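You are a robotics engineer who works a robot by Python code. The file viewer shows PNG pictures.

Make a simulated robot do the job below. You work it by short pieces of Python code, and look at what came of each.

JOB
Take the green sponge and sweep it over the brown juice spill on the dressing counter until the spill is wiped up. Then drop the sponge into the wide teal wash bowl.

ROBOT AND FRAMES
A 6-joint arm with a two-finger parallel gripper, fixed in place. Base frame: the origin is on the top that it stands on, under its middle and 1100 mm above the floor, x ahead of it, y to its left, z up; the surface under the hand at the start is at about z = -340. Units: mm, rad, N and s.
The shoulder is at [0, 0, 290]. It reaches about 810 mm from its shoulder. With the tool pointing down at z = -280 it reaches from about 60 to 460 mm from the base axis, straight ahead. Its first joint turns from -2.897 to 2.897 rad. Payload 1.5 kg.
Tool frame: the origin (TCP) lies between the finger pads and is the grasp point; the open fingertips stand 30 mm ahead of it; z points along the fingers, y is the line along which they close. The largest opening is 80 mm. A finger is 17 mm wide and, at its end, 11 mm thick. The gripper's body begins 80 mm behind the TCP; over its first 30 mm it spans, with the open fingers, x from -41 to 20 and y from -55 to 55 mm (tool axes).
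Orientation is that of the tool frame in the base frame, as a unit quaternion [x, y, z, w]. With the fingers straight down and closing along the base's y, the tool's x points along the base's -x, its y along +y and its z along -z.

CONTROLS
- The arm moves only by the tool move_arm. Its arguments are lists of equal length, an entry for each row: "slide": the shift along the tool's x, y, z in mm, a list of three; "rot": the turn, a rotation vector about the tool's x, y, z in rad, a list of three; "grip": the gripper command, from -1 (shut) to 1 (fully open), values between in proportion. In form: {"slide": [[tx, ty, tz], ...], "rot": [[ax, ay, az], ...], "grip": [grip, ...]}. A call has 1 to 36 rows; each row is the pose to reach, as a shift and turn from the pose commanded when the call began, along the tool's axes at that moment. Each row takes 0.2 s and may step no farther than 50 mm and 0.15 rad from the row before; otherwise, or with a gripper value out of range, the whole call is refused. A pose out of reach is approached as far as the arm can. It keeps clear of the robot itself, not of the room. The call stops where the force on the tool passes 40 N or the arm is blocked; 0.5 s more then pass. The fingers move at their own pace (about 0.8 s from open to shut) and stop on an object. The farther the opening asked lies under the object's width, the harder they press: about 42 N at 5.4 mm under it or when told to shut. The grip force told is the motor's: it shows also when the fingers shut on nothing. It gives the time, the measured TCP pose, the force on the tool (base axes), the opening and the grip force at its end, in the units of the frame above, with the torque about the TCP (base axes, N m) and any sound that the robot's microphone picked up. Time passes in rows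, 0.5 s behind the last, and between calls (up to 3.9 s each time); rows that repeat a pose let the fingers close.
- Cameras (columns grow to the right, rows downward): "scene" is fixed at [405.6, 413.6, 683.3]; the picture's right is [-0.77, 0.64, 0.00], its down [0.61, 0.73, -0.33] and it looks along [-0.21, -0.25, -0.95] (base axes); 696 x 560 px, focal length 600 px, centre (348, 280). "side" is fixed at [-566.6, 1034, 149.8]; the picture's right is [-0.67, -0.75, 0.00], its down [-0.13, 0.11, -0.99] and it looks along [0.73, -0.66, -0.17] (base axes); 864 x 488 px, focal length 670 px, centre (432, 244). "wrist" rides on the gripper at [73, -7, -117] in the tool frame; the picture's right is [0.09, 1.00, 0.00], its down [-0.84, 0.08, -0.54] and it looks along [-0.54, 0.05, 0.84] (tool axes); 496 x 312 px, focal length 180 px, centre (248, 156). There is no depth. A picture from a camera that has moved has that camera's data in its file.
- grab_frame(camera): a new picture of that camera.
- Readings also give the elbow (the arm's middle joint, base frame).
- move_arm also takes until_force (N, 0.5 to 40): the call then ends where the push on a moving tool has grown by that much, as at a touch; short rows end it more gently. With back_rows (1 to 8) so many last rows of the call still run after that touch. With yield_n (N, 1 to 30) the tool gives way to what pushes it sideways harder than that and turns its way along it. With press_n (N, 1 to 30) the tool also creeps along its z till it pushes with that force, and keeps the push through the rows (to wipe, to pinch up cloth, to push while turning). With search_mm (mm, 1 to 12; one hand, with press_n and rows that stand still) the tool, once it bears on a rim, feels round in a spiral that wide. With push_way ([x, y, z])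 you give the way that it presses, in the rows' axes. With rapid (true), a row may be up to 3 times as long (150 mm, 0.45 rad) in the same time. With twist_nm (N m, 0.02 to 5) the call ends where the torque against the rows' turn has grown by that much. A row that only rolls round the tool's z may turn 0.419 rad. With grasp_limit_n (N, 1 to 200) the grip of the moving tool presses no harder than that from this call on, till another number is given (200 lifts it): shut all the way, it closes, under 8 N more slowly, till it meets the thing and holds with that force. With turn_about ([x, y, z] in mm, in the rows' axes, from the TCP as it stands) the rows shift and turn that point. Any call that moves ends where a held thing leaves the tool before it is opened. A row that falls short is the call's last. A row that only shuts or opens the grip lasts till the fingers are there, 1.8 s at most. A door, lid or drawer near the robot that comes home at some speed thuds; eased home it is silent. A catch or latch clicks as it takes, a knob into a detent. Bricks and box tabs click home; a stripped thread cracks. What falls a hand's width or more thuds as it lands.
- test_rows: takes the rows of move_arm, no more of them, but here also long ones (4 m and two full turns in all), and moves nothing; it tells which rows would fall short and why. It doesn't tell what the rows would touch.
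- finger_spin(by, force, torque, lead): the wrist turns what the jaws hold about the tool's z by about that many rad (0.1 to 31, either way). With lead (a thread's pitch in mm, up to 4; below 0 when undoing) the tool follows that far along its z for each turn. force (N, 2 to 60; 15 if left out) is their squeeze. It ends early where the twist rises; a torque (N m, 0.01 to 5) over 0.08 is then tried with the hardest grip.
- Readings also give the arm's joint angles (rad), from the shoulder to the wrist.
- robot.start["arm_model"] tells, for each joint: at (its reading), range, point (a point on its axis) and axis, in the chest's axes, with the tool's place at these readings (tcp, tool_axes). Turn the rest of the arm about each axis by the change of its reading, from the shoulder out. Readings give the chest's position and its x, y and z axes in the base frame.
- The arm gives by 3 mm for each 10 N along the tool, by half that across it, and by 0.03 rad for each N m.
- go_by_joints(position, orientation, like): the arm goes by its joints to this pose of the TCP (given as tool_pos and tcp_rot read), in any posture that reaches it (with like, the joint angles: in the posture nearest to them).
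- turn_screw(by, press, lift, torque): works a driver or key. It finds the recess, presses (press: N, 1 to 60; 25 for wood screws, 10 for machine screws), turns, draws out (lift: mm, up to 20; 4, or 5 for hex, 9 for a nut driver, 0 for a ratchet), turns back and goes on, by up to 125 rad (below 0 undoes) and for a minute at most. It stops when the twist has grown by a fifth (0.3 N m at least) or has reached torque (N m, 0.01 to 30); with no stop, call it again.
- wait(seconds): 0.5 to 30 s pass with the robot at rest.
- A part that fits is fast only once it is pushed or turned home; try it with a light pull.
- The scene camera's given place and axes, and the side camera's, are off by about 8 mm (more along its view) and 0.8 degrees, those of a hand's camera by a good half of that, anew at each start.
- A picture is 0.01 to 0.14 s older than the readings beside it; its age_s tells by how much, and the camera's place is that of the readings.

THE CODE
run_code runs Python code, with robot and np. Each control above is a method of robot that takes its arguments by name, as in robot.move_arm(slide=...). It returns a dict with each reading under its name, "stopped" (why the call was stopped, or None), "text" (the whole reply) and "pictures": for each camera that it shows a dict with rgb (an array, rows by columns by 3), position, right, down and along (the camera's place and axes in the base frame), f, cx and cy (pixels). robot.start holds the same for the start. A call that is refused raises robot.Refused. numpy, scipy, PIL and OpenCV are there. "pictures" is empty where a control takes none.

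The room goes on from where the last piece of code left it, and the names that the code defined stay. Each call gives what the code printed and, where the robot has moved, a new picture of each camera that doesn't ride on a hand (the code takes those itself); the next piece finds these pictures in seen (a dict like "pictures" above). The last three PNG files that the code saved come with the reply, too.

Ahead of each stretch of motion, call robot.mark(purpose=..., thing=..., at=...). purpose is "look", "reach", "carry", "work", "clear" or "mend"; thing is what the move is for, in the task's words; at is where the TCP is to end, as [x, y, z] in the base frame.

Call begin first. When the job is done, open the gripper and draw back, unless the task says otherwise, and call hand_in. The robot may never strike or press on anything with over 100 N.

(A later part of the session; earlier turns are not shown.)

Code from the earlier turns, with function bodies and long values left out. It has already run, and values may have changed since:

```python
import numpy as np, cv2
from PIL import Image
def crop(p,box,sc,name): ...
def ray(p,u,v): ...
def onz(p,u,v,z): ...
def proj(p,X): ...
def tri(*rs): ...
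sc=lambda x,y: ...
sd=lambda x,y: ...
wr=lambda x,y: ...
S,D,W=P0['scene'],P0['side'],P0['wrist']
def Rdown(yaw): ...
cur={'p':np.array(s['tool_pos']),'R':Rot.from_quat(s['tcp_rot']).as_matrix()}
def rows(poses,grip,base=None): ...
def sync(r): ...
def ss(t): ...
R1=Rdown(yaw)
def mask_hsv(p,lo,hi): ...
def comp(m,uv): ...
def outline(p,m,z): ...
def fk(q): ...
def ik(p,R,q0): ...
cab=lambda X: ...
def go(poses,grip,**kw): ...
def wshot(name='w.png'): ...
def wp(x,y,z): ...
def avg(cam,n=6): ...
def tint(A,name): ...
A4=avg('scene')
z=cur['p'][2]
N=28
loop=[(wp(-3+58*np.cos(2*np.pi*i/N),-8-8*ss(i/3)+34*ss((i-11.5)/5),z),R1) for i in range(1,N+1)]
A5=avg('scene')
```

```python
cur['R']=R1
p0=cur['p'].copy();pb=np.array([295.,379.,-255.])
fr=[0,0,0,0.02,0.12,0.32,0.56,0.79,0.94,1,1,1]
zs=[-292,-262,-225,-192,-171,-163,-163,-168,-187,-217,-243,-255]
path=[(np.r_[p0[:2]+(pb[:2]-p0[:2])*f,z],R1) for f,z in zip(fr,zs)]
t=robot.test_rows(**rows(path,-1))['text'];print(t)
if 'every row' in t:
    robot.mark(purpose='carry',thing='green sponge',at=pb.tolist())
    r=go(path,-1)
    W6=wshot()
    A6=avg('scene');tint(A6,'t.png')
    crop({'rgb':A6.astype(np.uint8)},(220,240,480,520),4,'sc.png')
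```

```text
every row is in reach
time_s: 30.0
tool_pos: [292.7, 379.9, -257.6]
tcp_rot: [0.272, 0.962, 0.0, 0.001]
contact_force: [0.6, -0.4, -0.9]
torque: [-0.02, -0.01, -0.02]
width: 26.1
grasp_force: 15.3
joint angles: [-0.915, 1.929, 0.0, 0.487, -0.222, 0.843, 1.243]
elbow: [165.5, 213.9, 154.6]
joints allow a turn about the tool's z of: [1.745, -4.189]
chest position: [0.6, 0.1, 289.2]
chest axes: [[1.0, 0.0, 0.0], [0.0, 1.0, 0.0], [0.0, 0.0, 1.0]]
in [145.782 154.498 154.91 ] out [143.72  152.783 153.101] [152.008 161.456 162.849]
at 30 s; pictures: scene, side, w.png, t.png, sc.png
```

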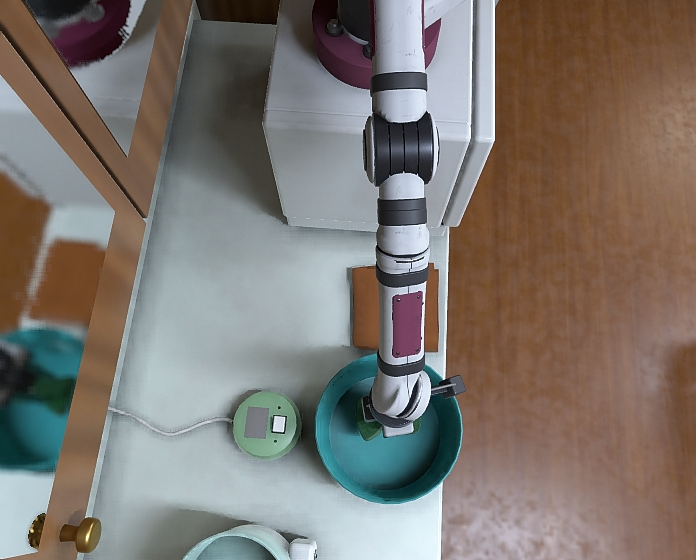

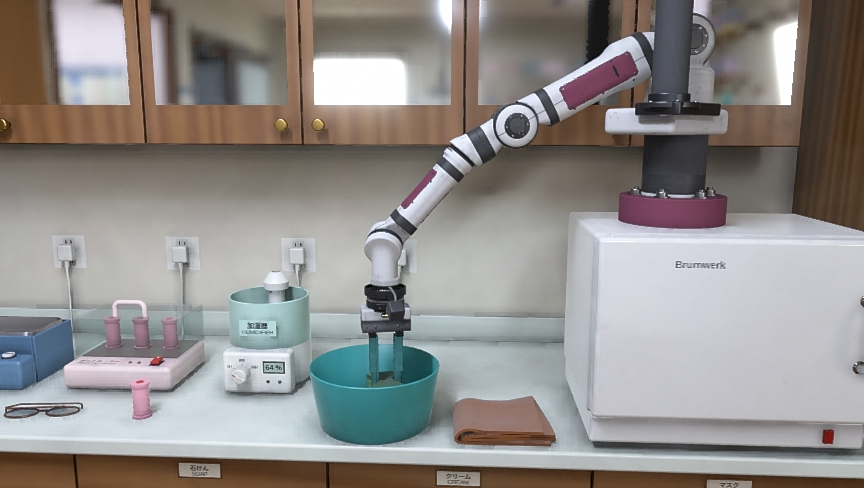

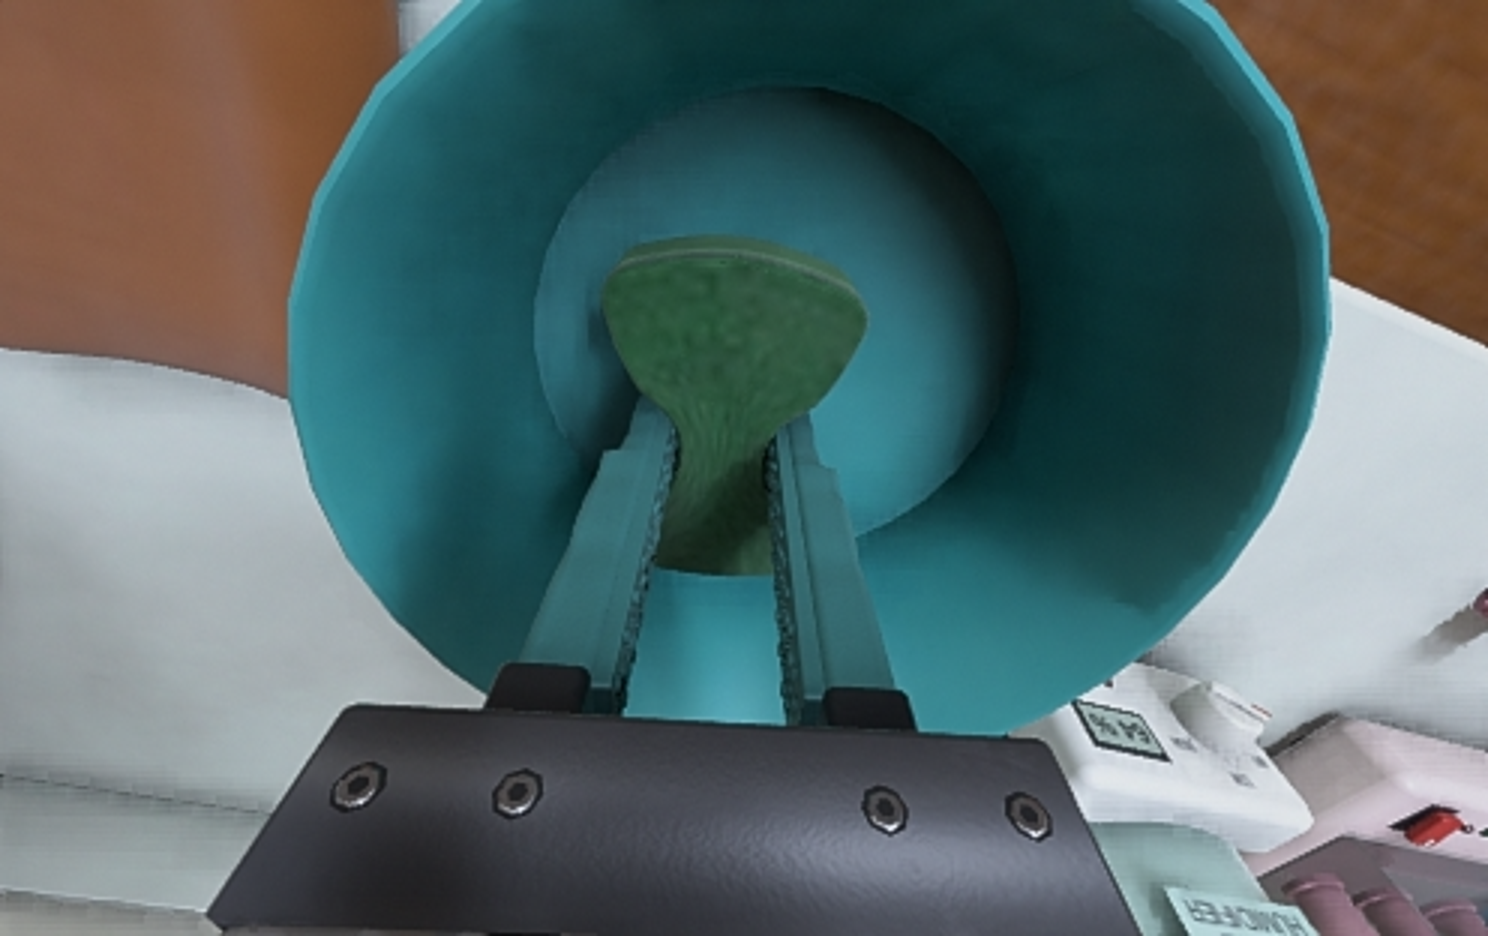

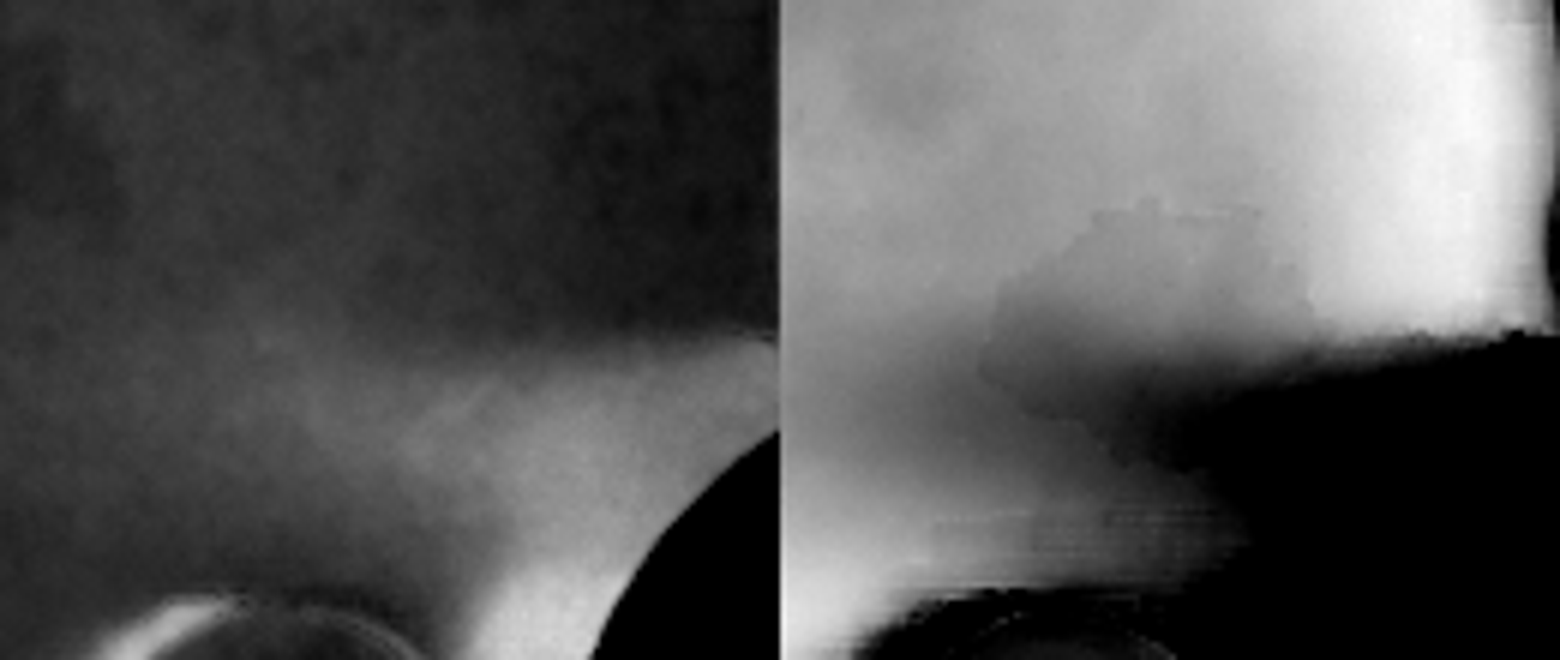

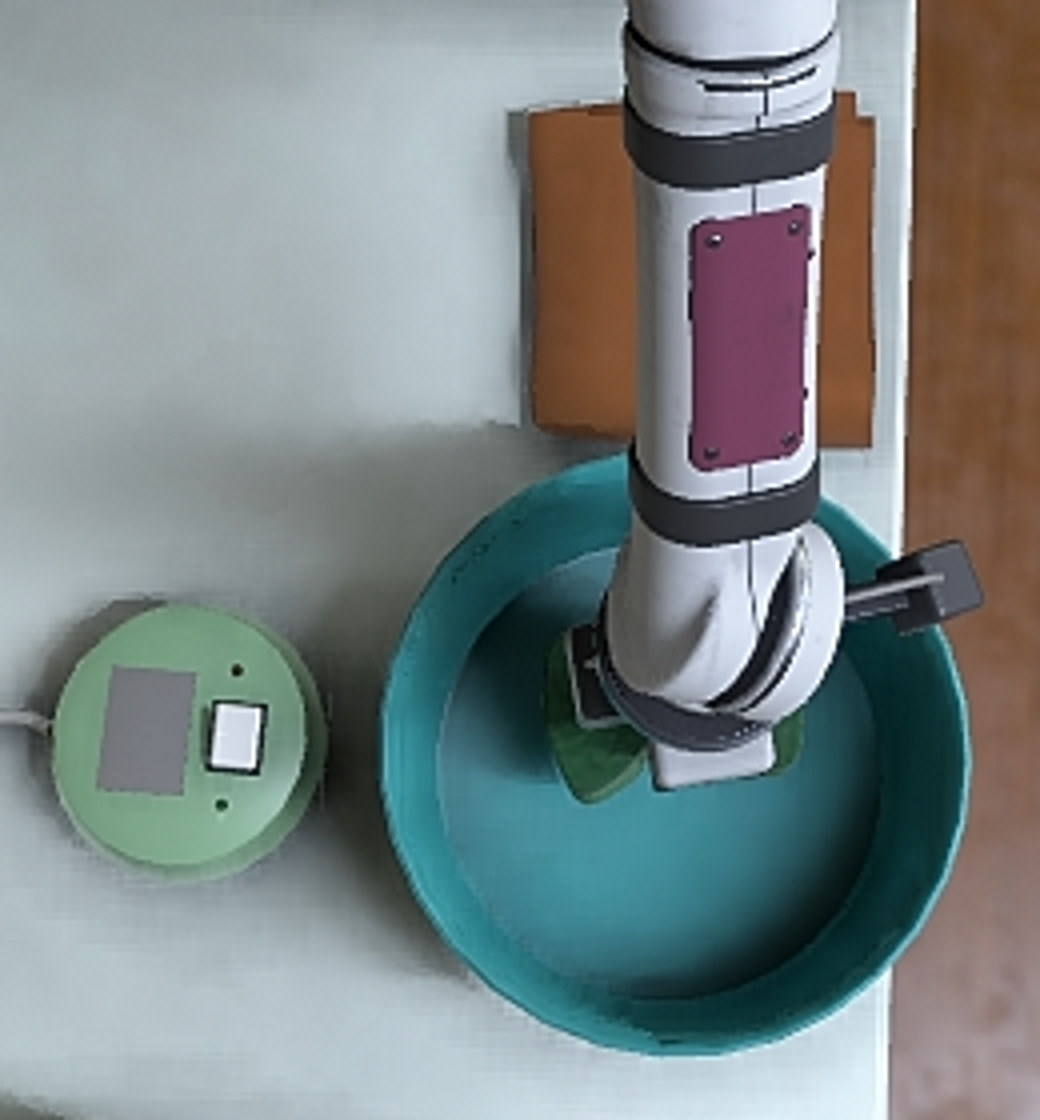

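```python
p0=cur['p'].copy();pe=np.array([280.,355.,-90.])
robot.mark(purpose='clear',thing='green sponge',at=pe.tolist())
N=6
path=[(p0,R1)]+[(np.r_[p0[:2]+(pe[:2]-p0[:2])*ss((i/N-0.35)/0.65),p0[2]+(pe[2]-p0[2])*ss(i/N)],R1) for i in range(1,N+1)]
r=go(path,1)
W7=wshot()
A7=avg('scene');tint(A7,'t.png')
crop({'rgb':A7.astype(np.uint8)},(220,240,480,520),4,'sc.png')
```

```text
time_s: 32.5
tool_pos: [277.1, 354.7, -91.2]
tcp_rot: [0.271, 0.963, 0.003, 0.001]
contact_force: [0.2, -0.4, -0.3]
torque: [-0.01, 0.03, -0.01]
width: 79.5
grasp_force: 0.0
joint angles: [-0.906, 1.215, 0.0, 1.44, -0.143, 0.557, 1.314]
elbow: [180.7, 228.9, 365.0]
joints allow a turn about the tool's z of: [1.571, -4.189]
chest position: [0.6, 0.1, 289.2]
chest axes: [[1.0, 0.0, 0.0], [0.0, 1.0, 0.0], [0.0, 0.0, 1.0]]
in [162.736 173.942 176.495] out [165.365 177.513 180.206] [165.219 176.255 179.354]
at 33 s; pictures: scene, side, w.png, t.png, sc.png
```

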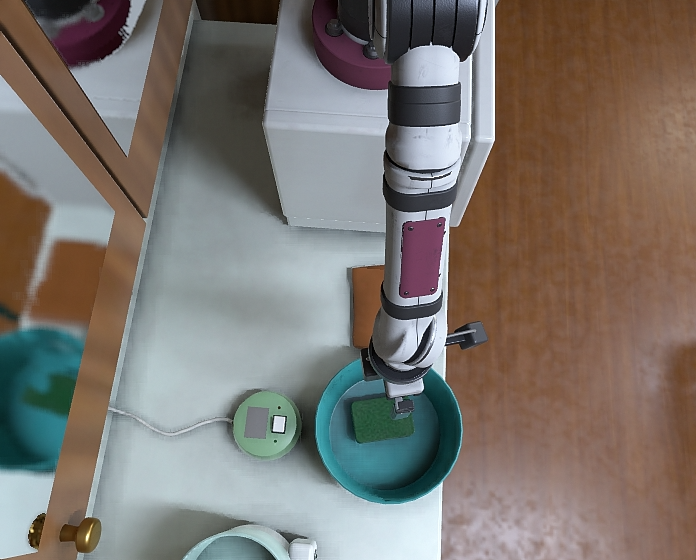

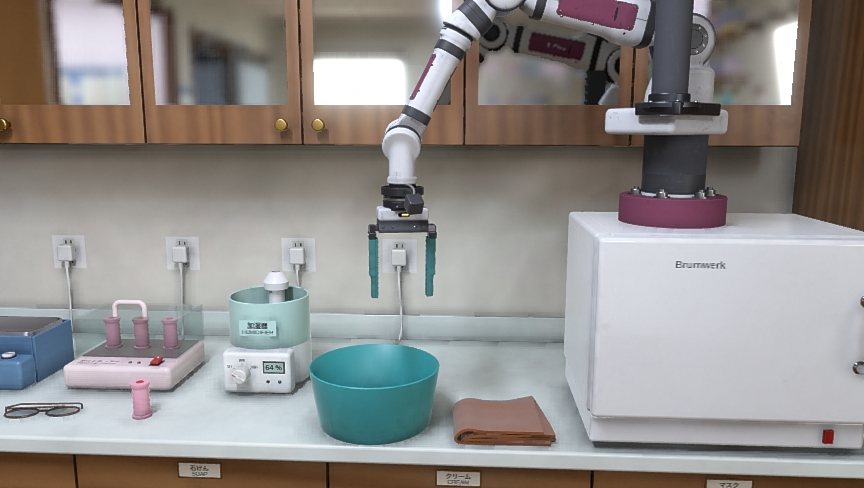

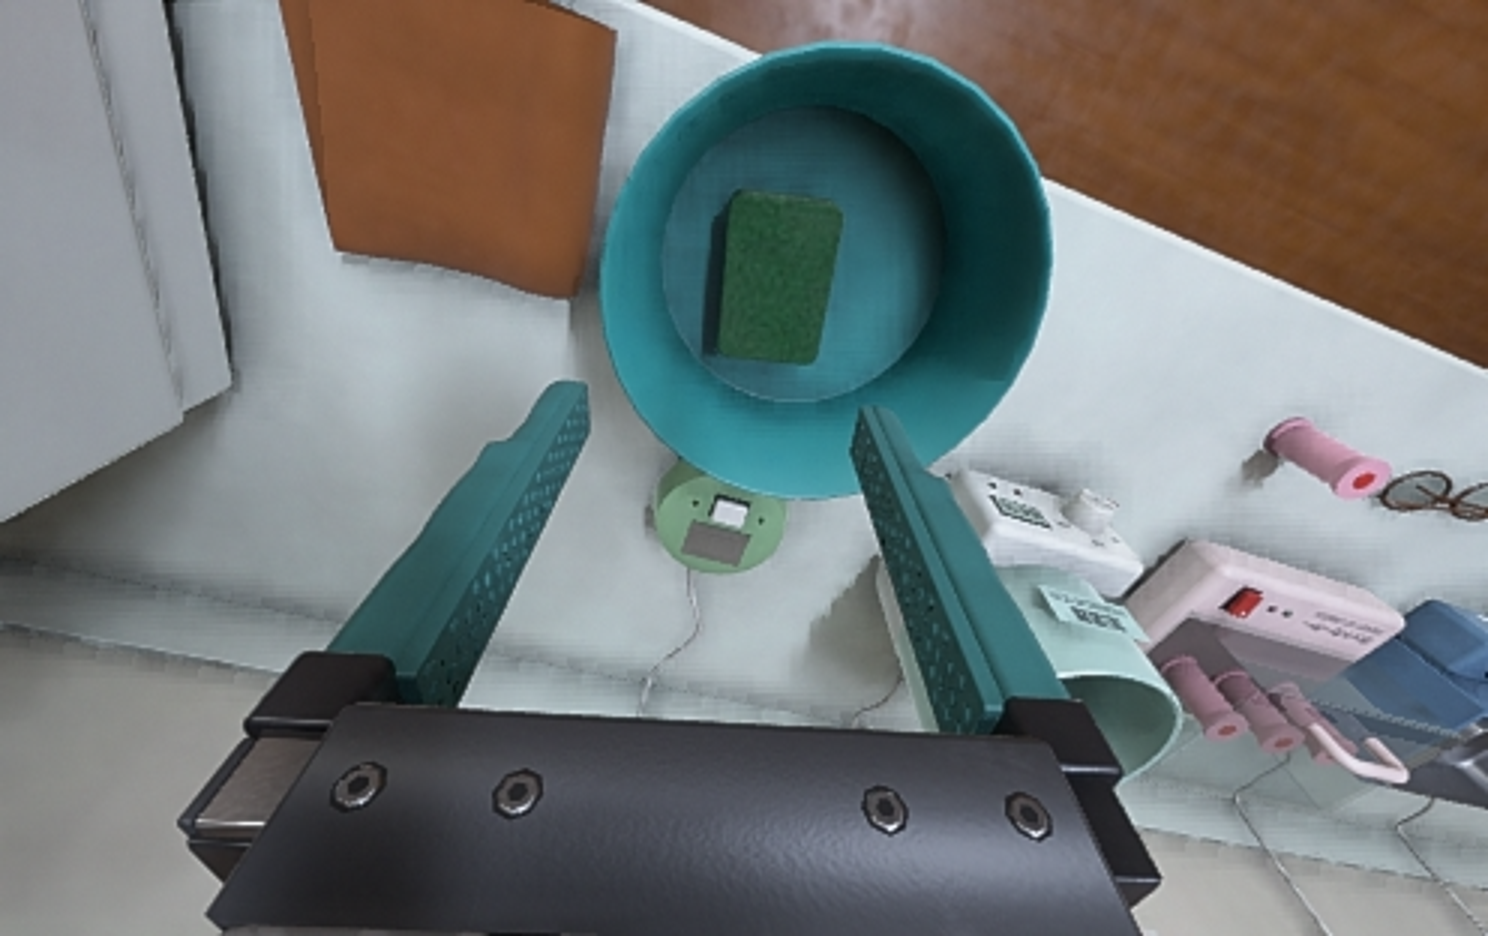

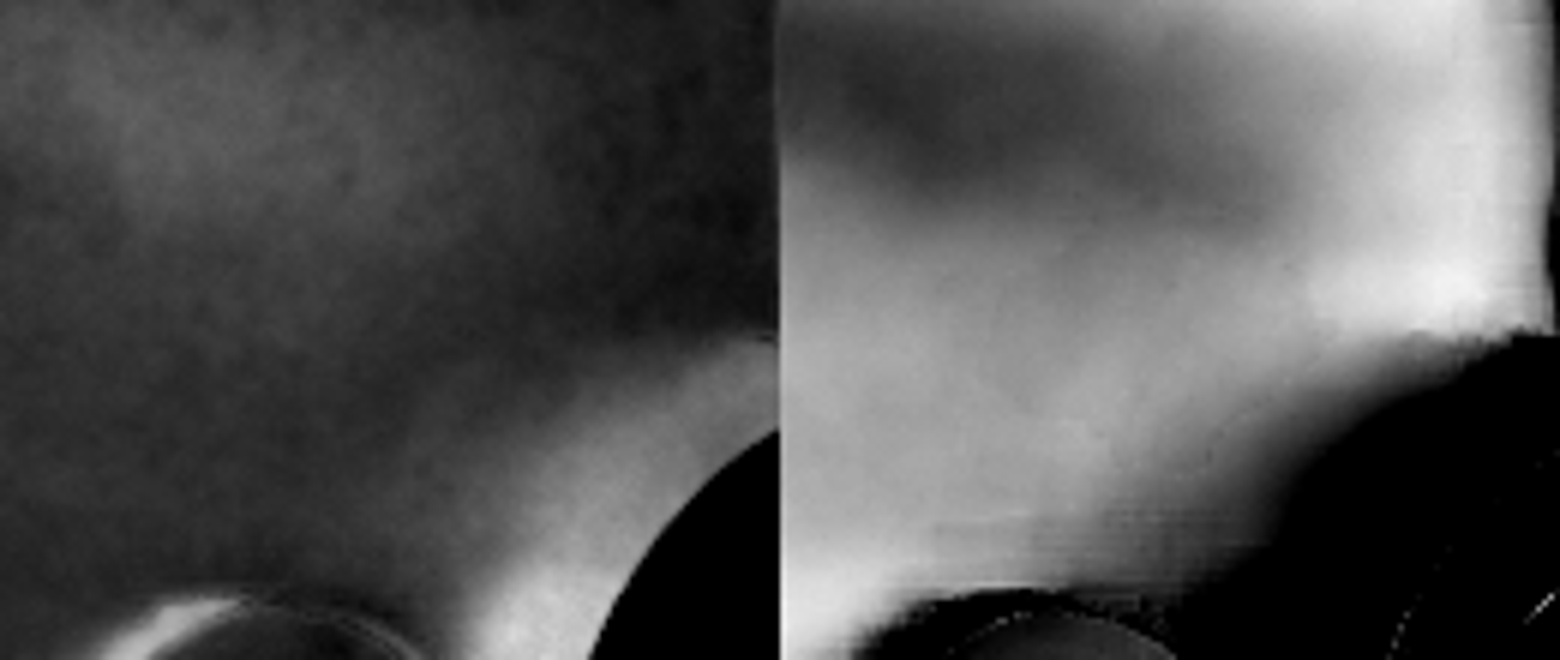

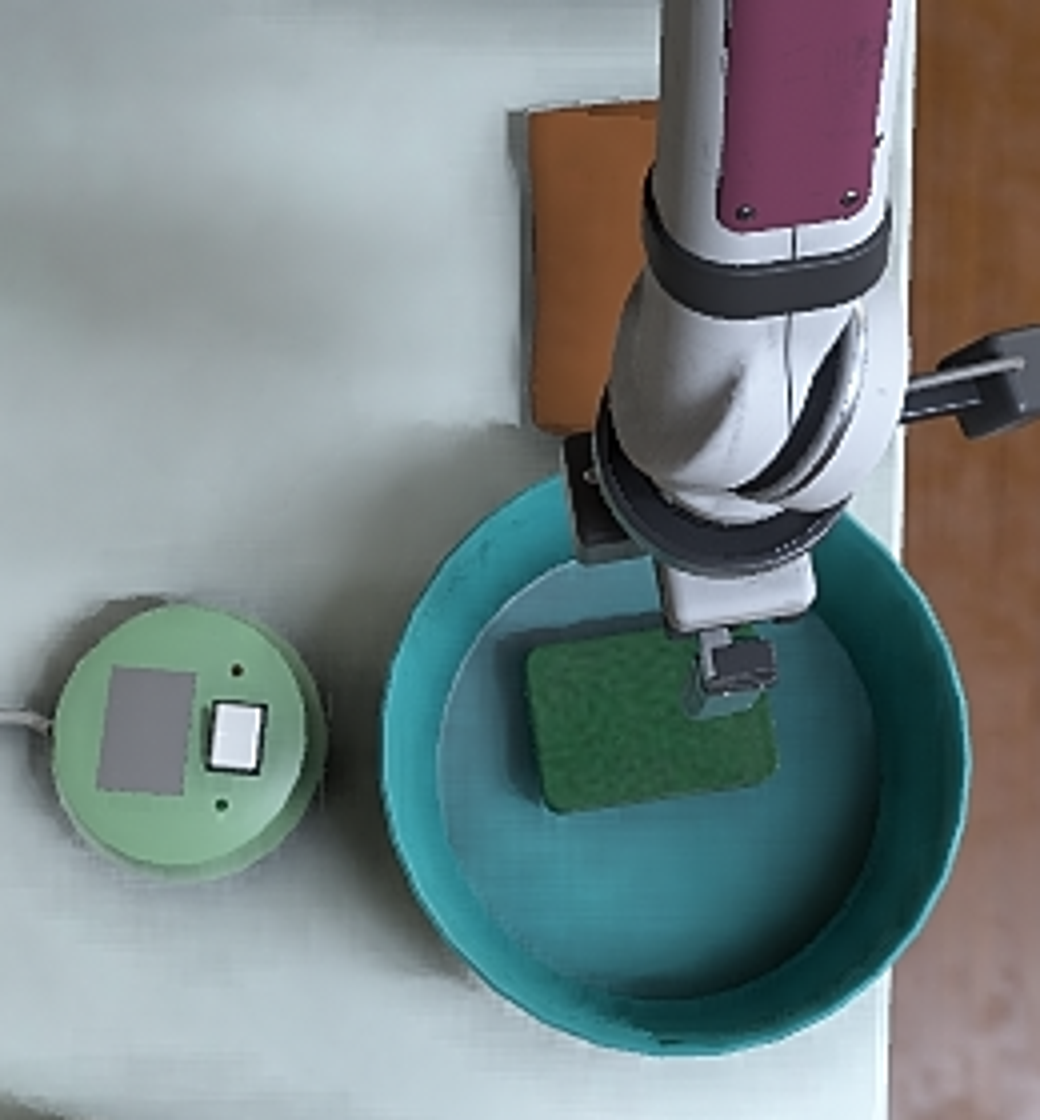

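Request:
hand_in()

```text
Handed in.
```

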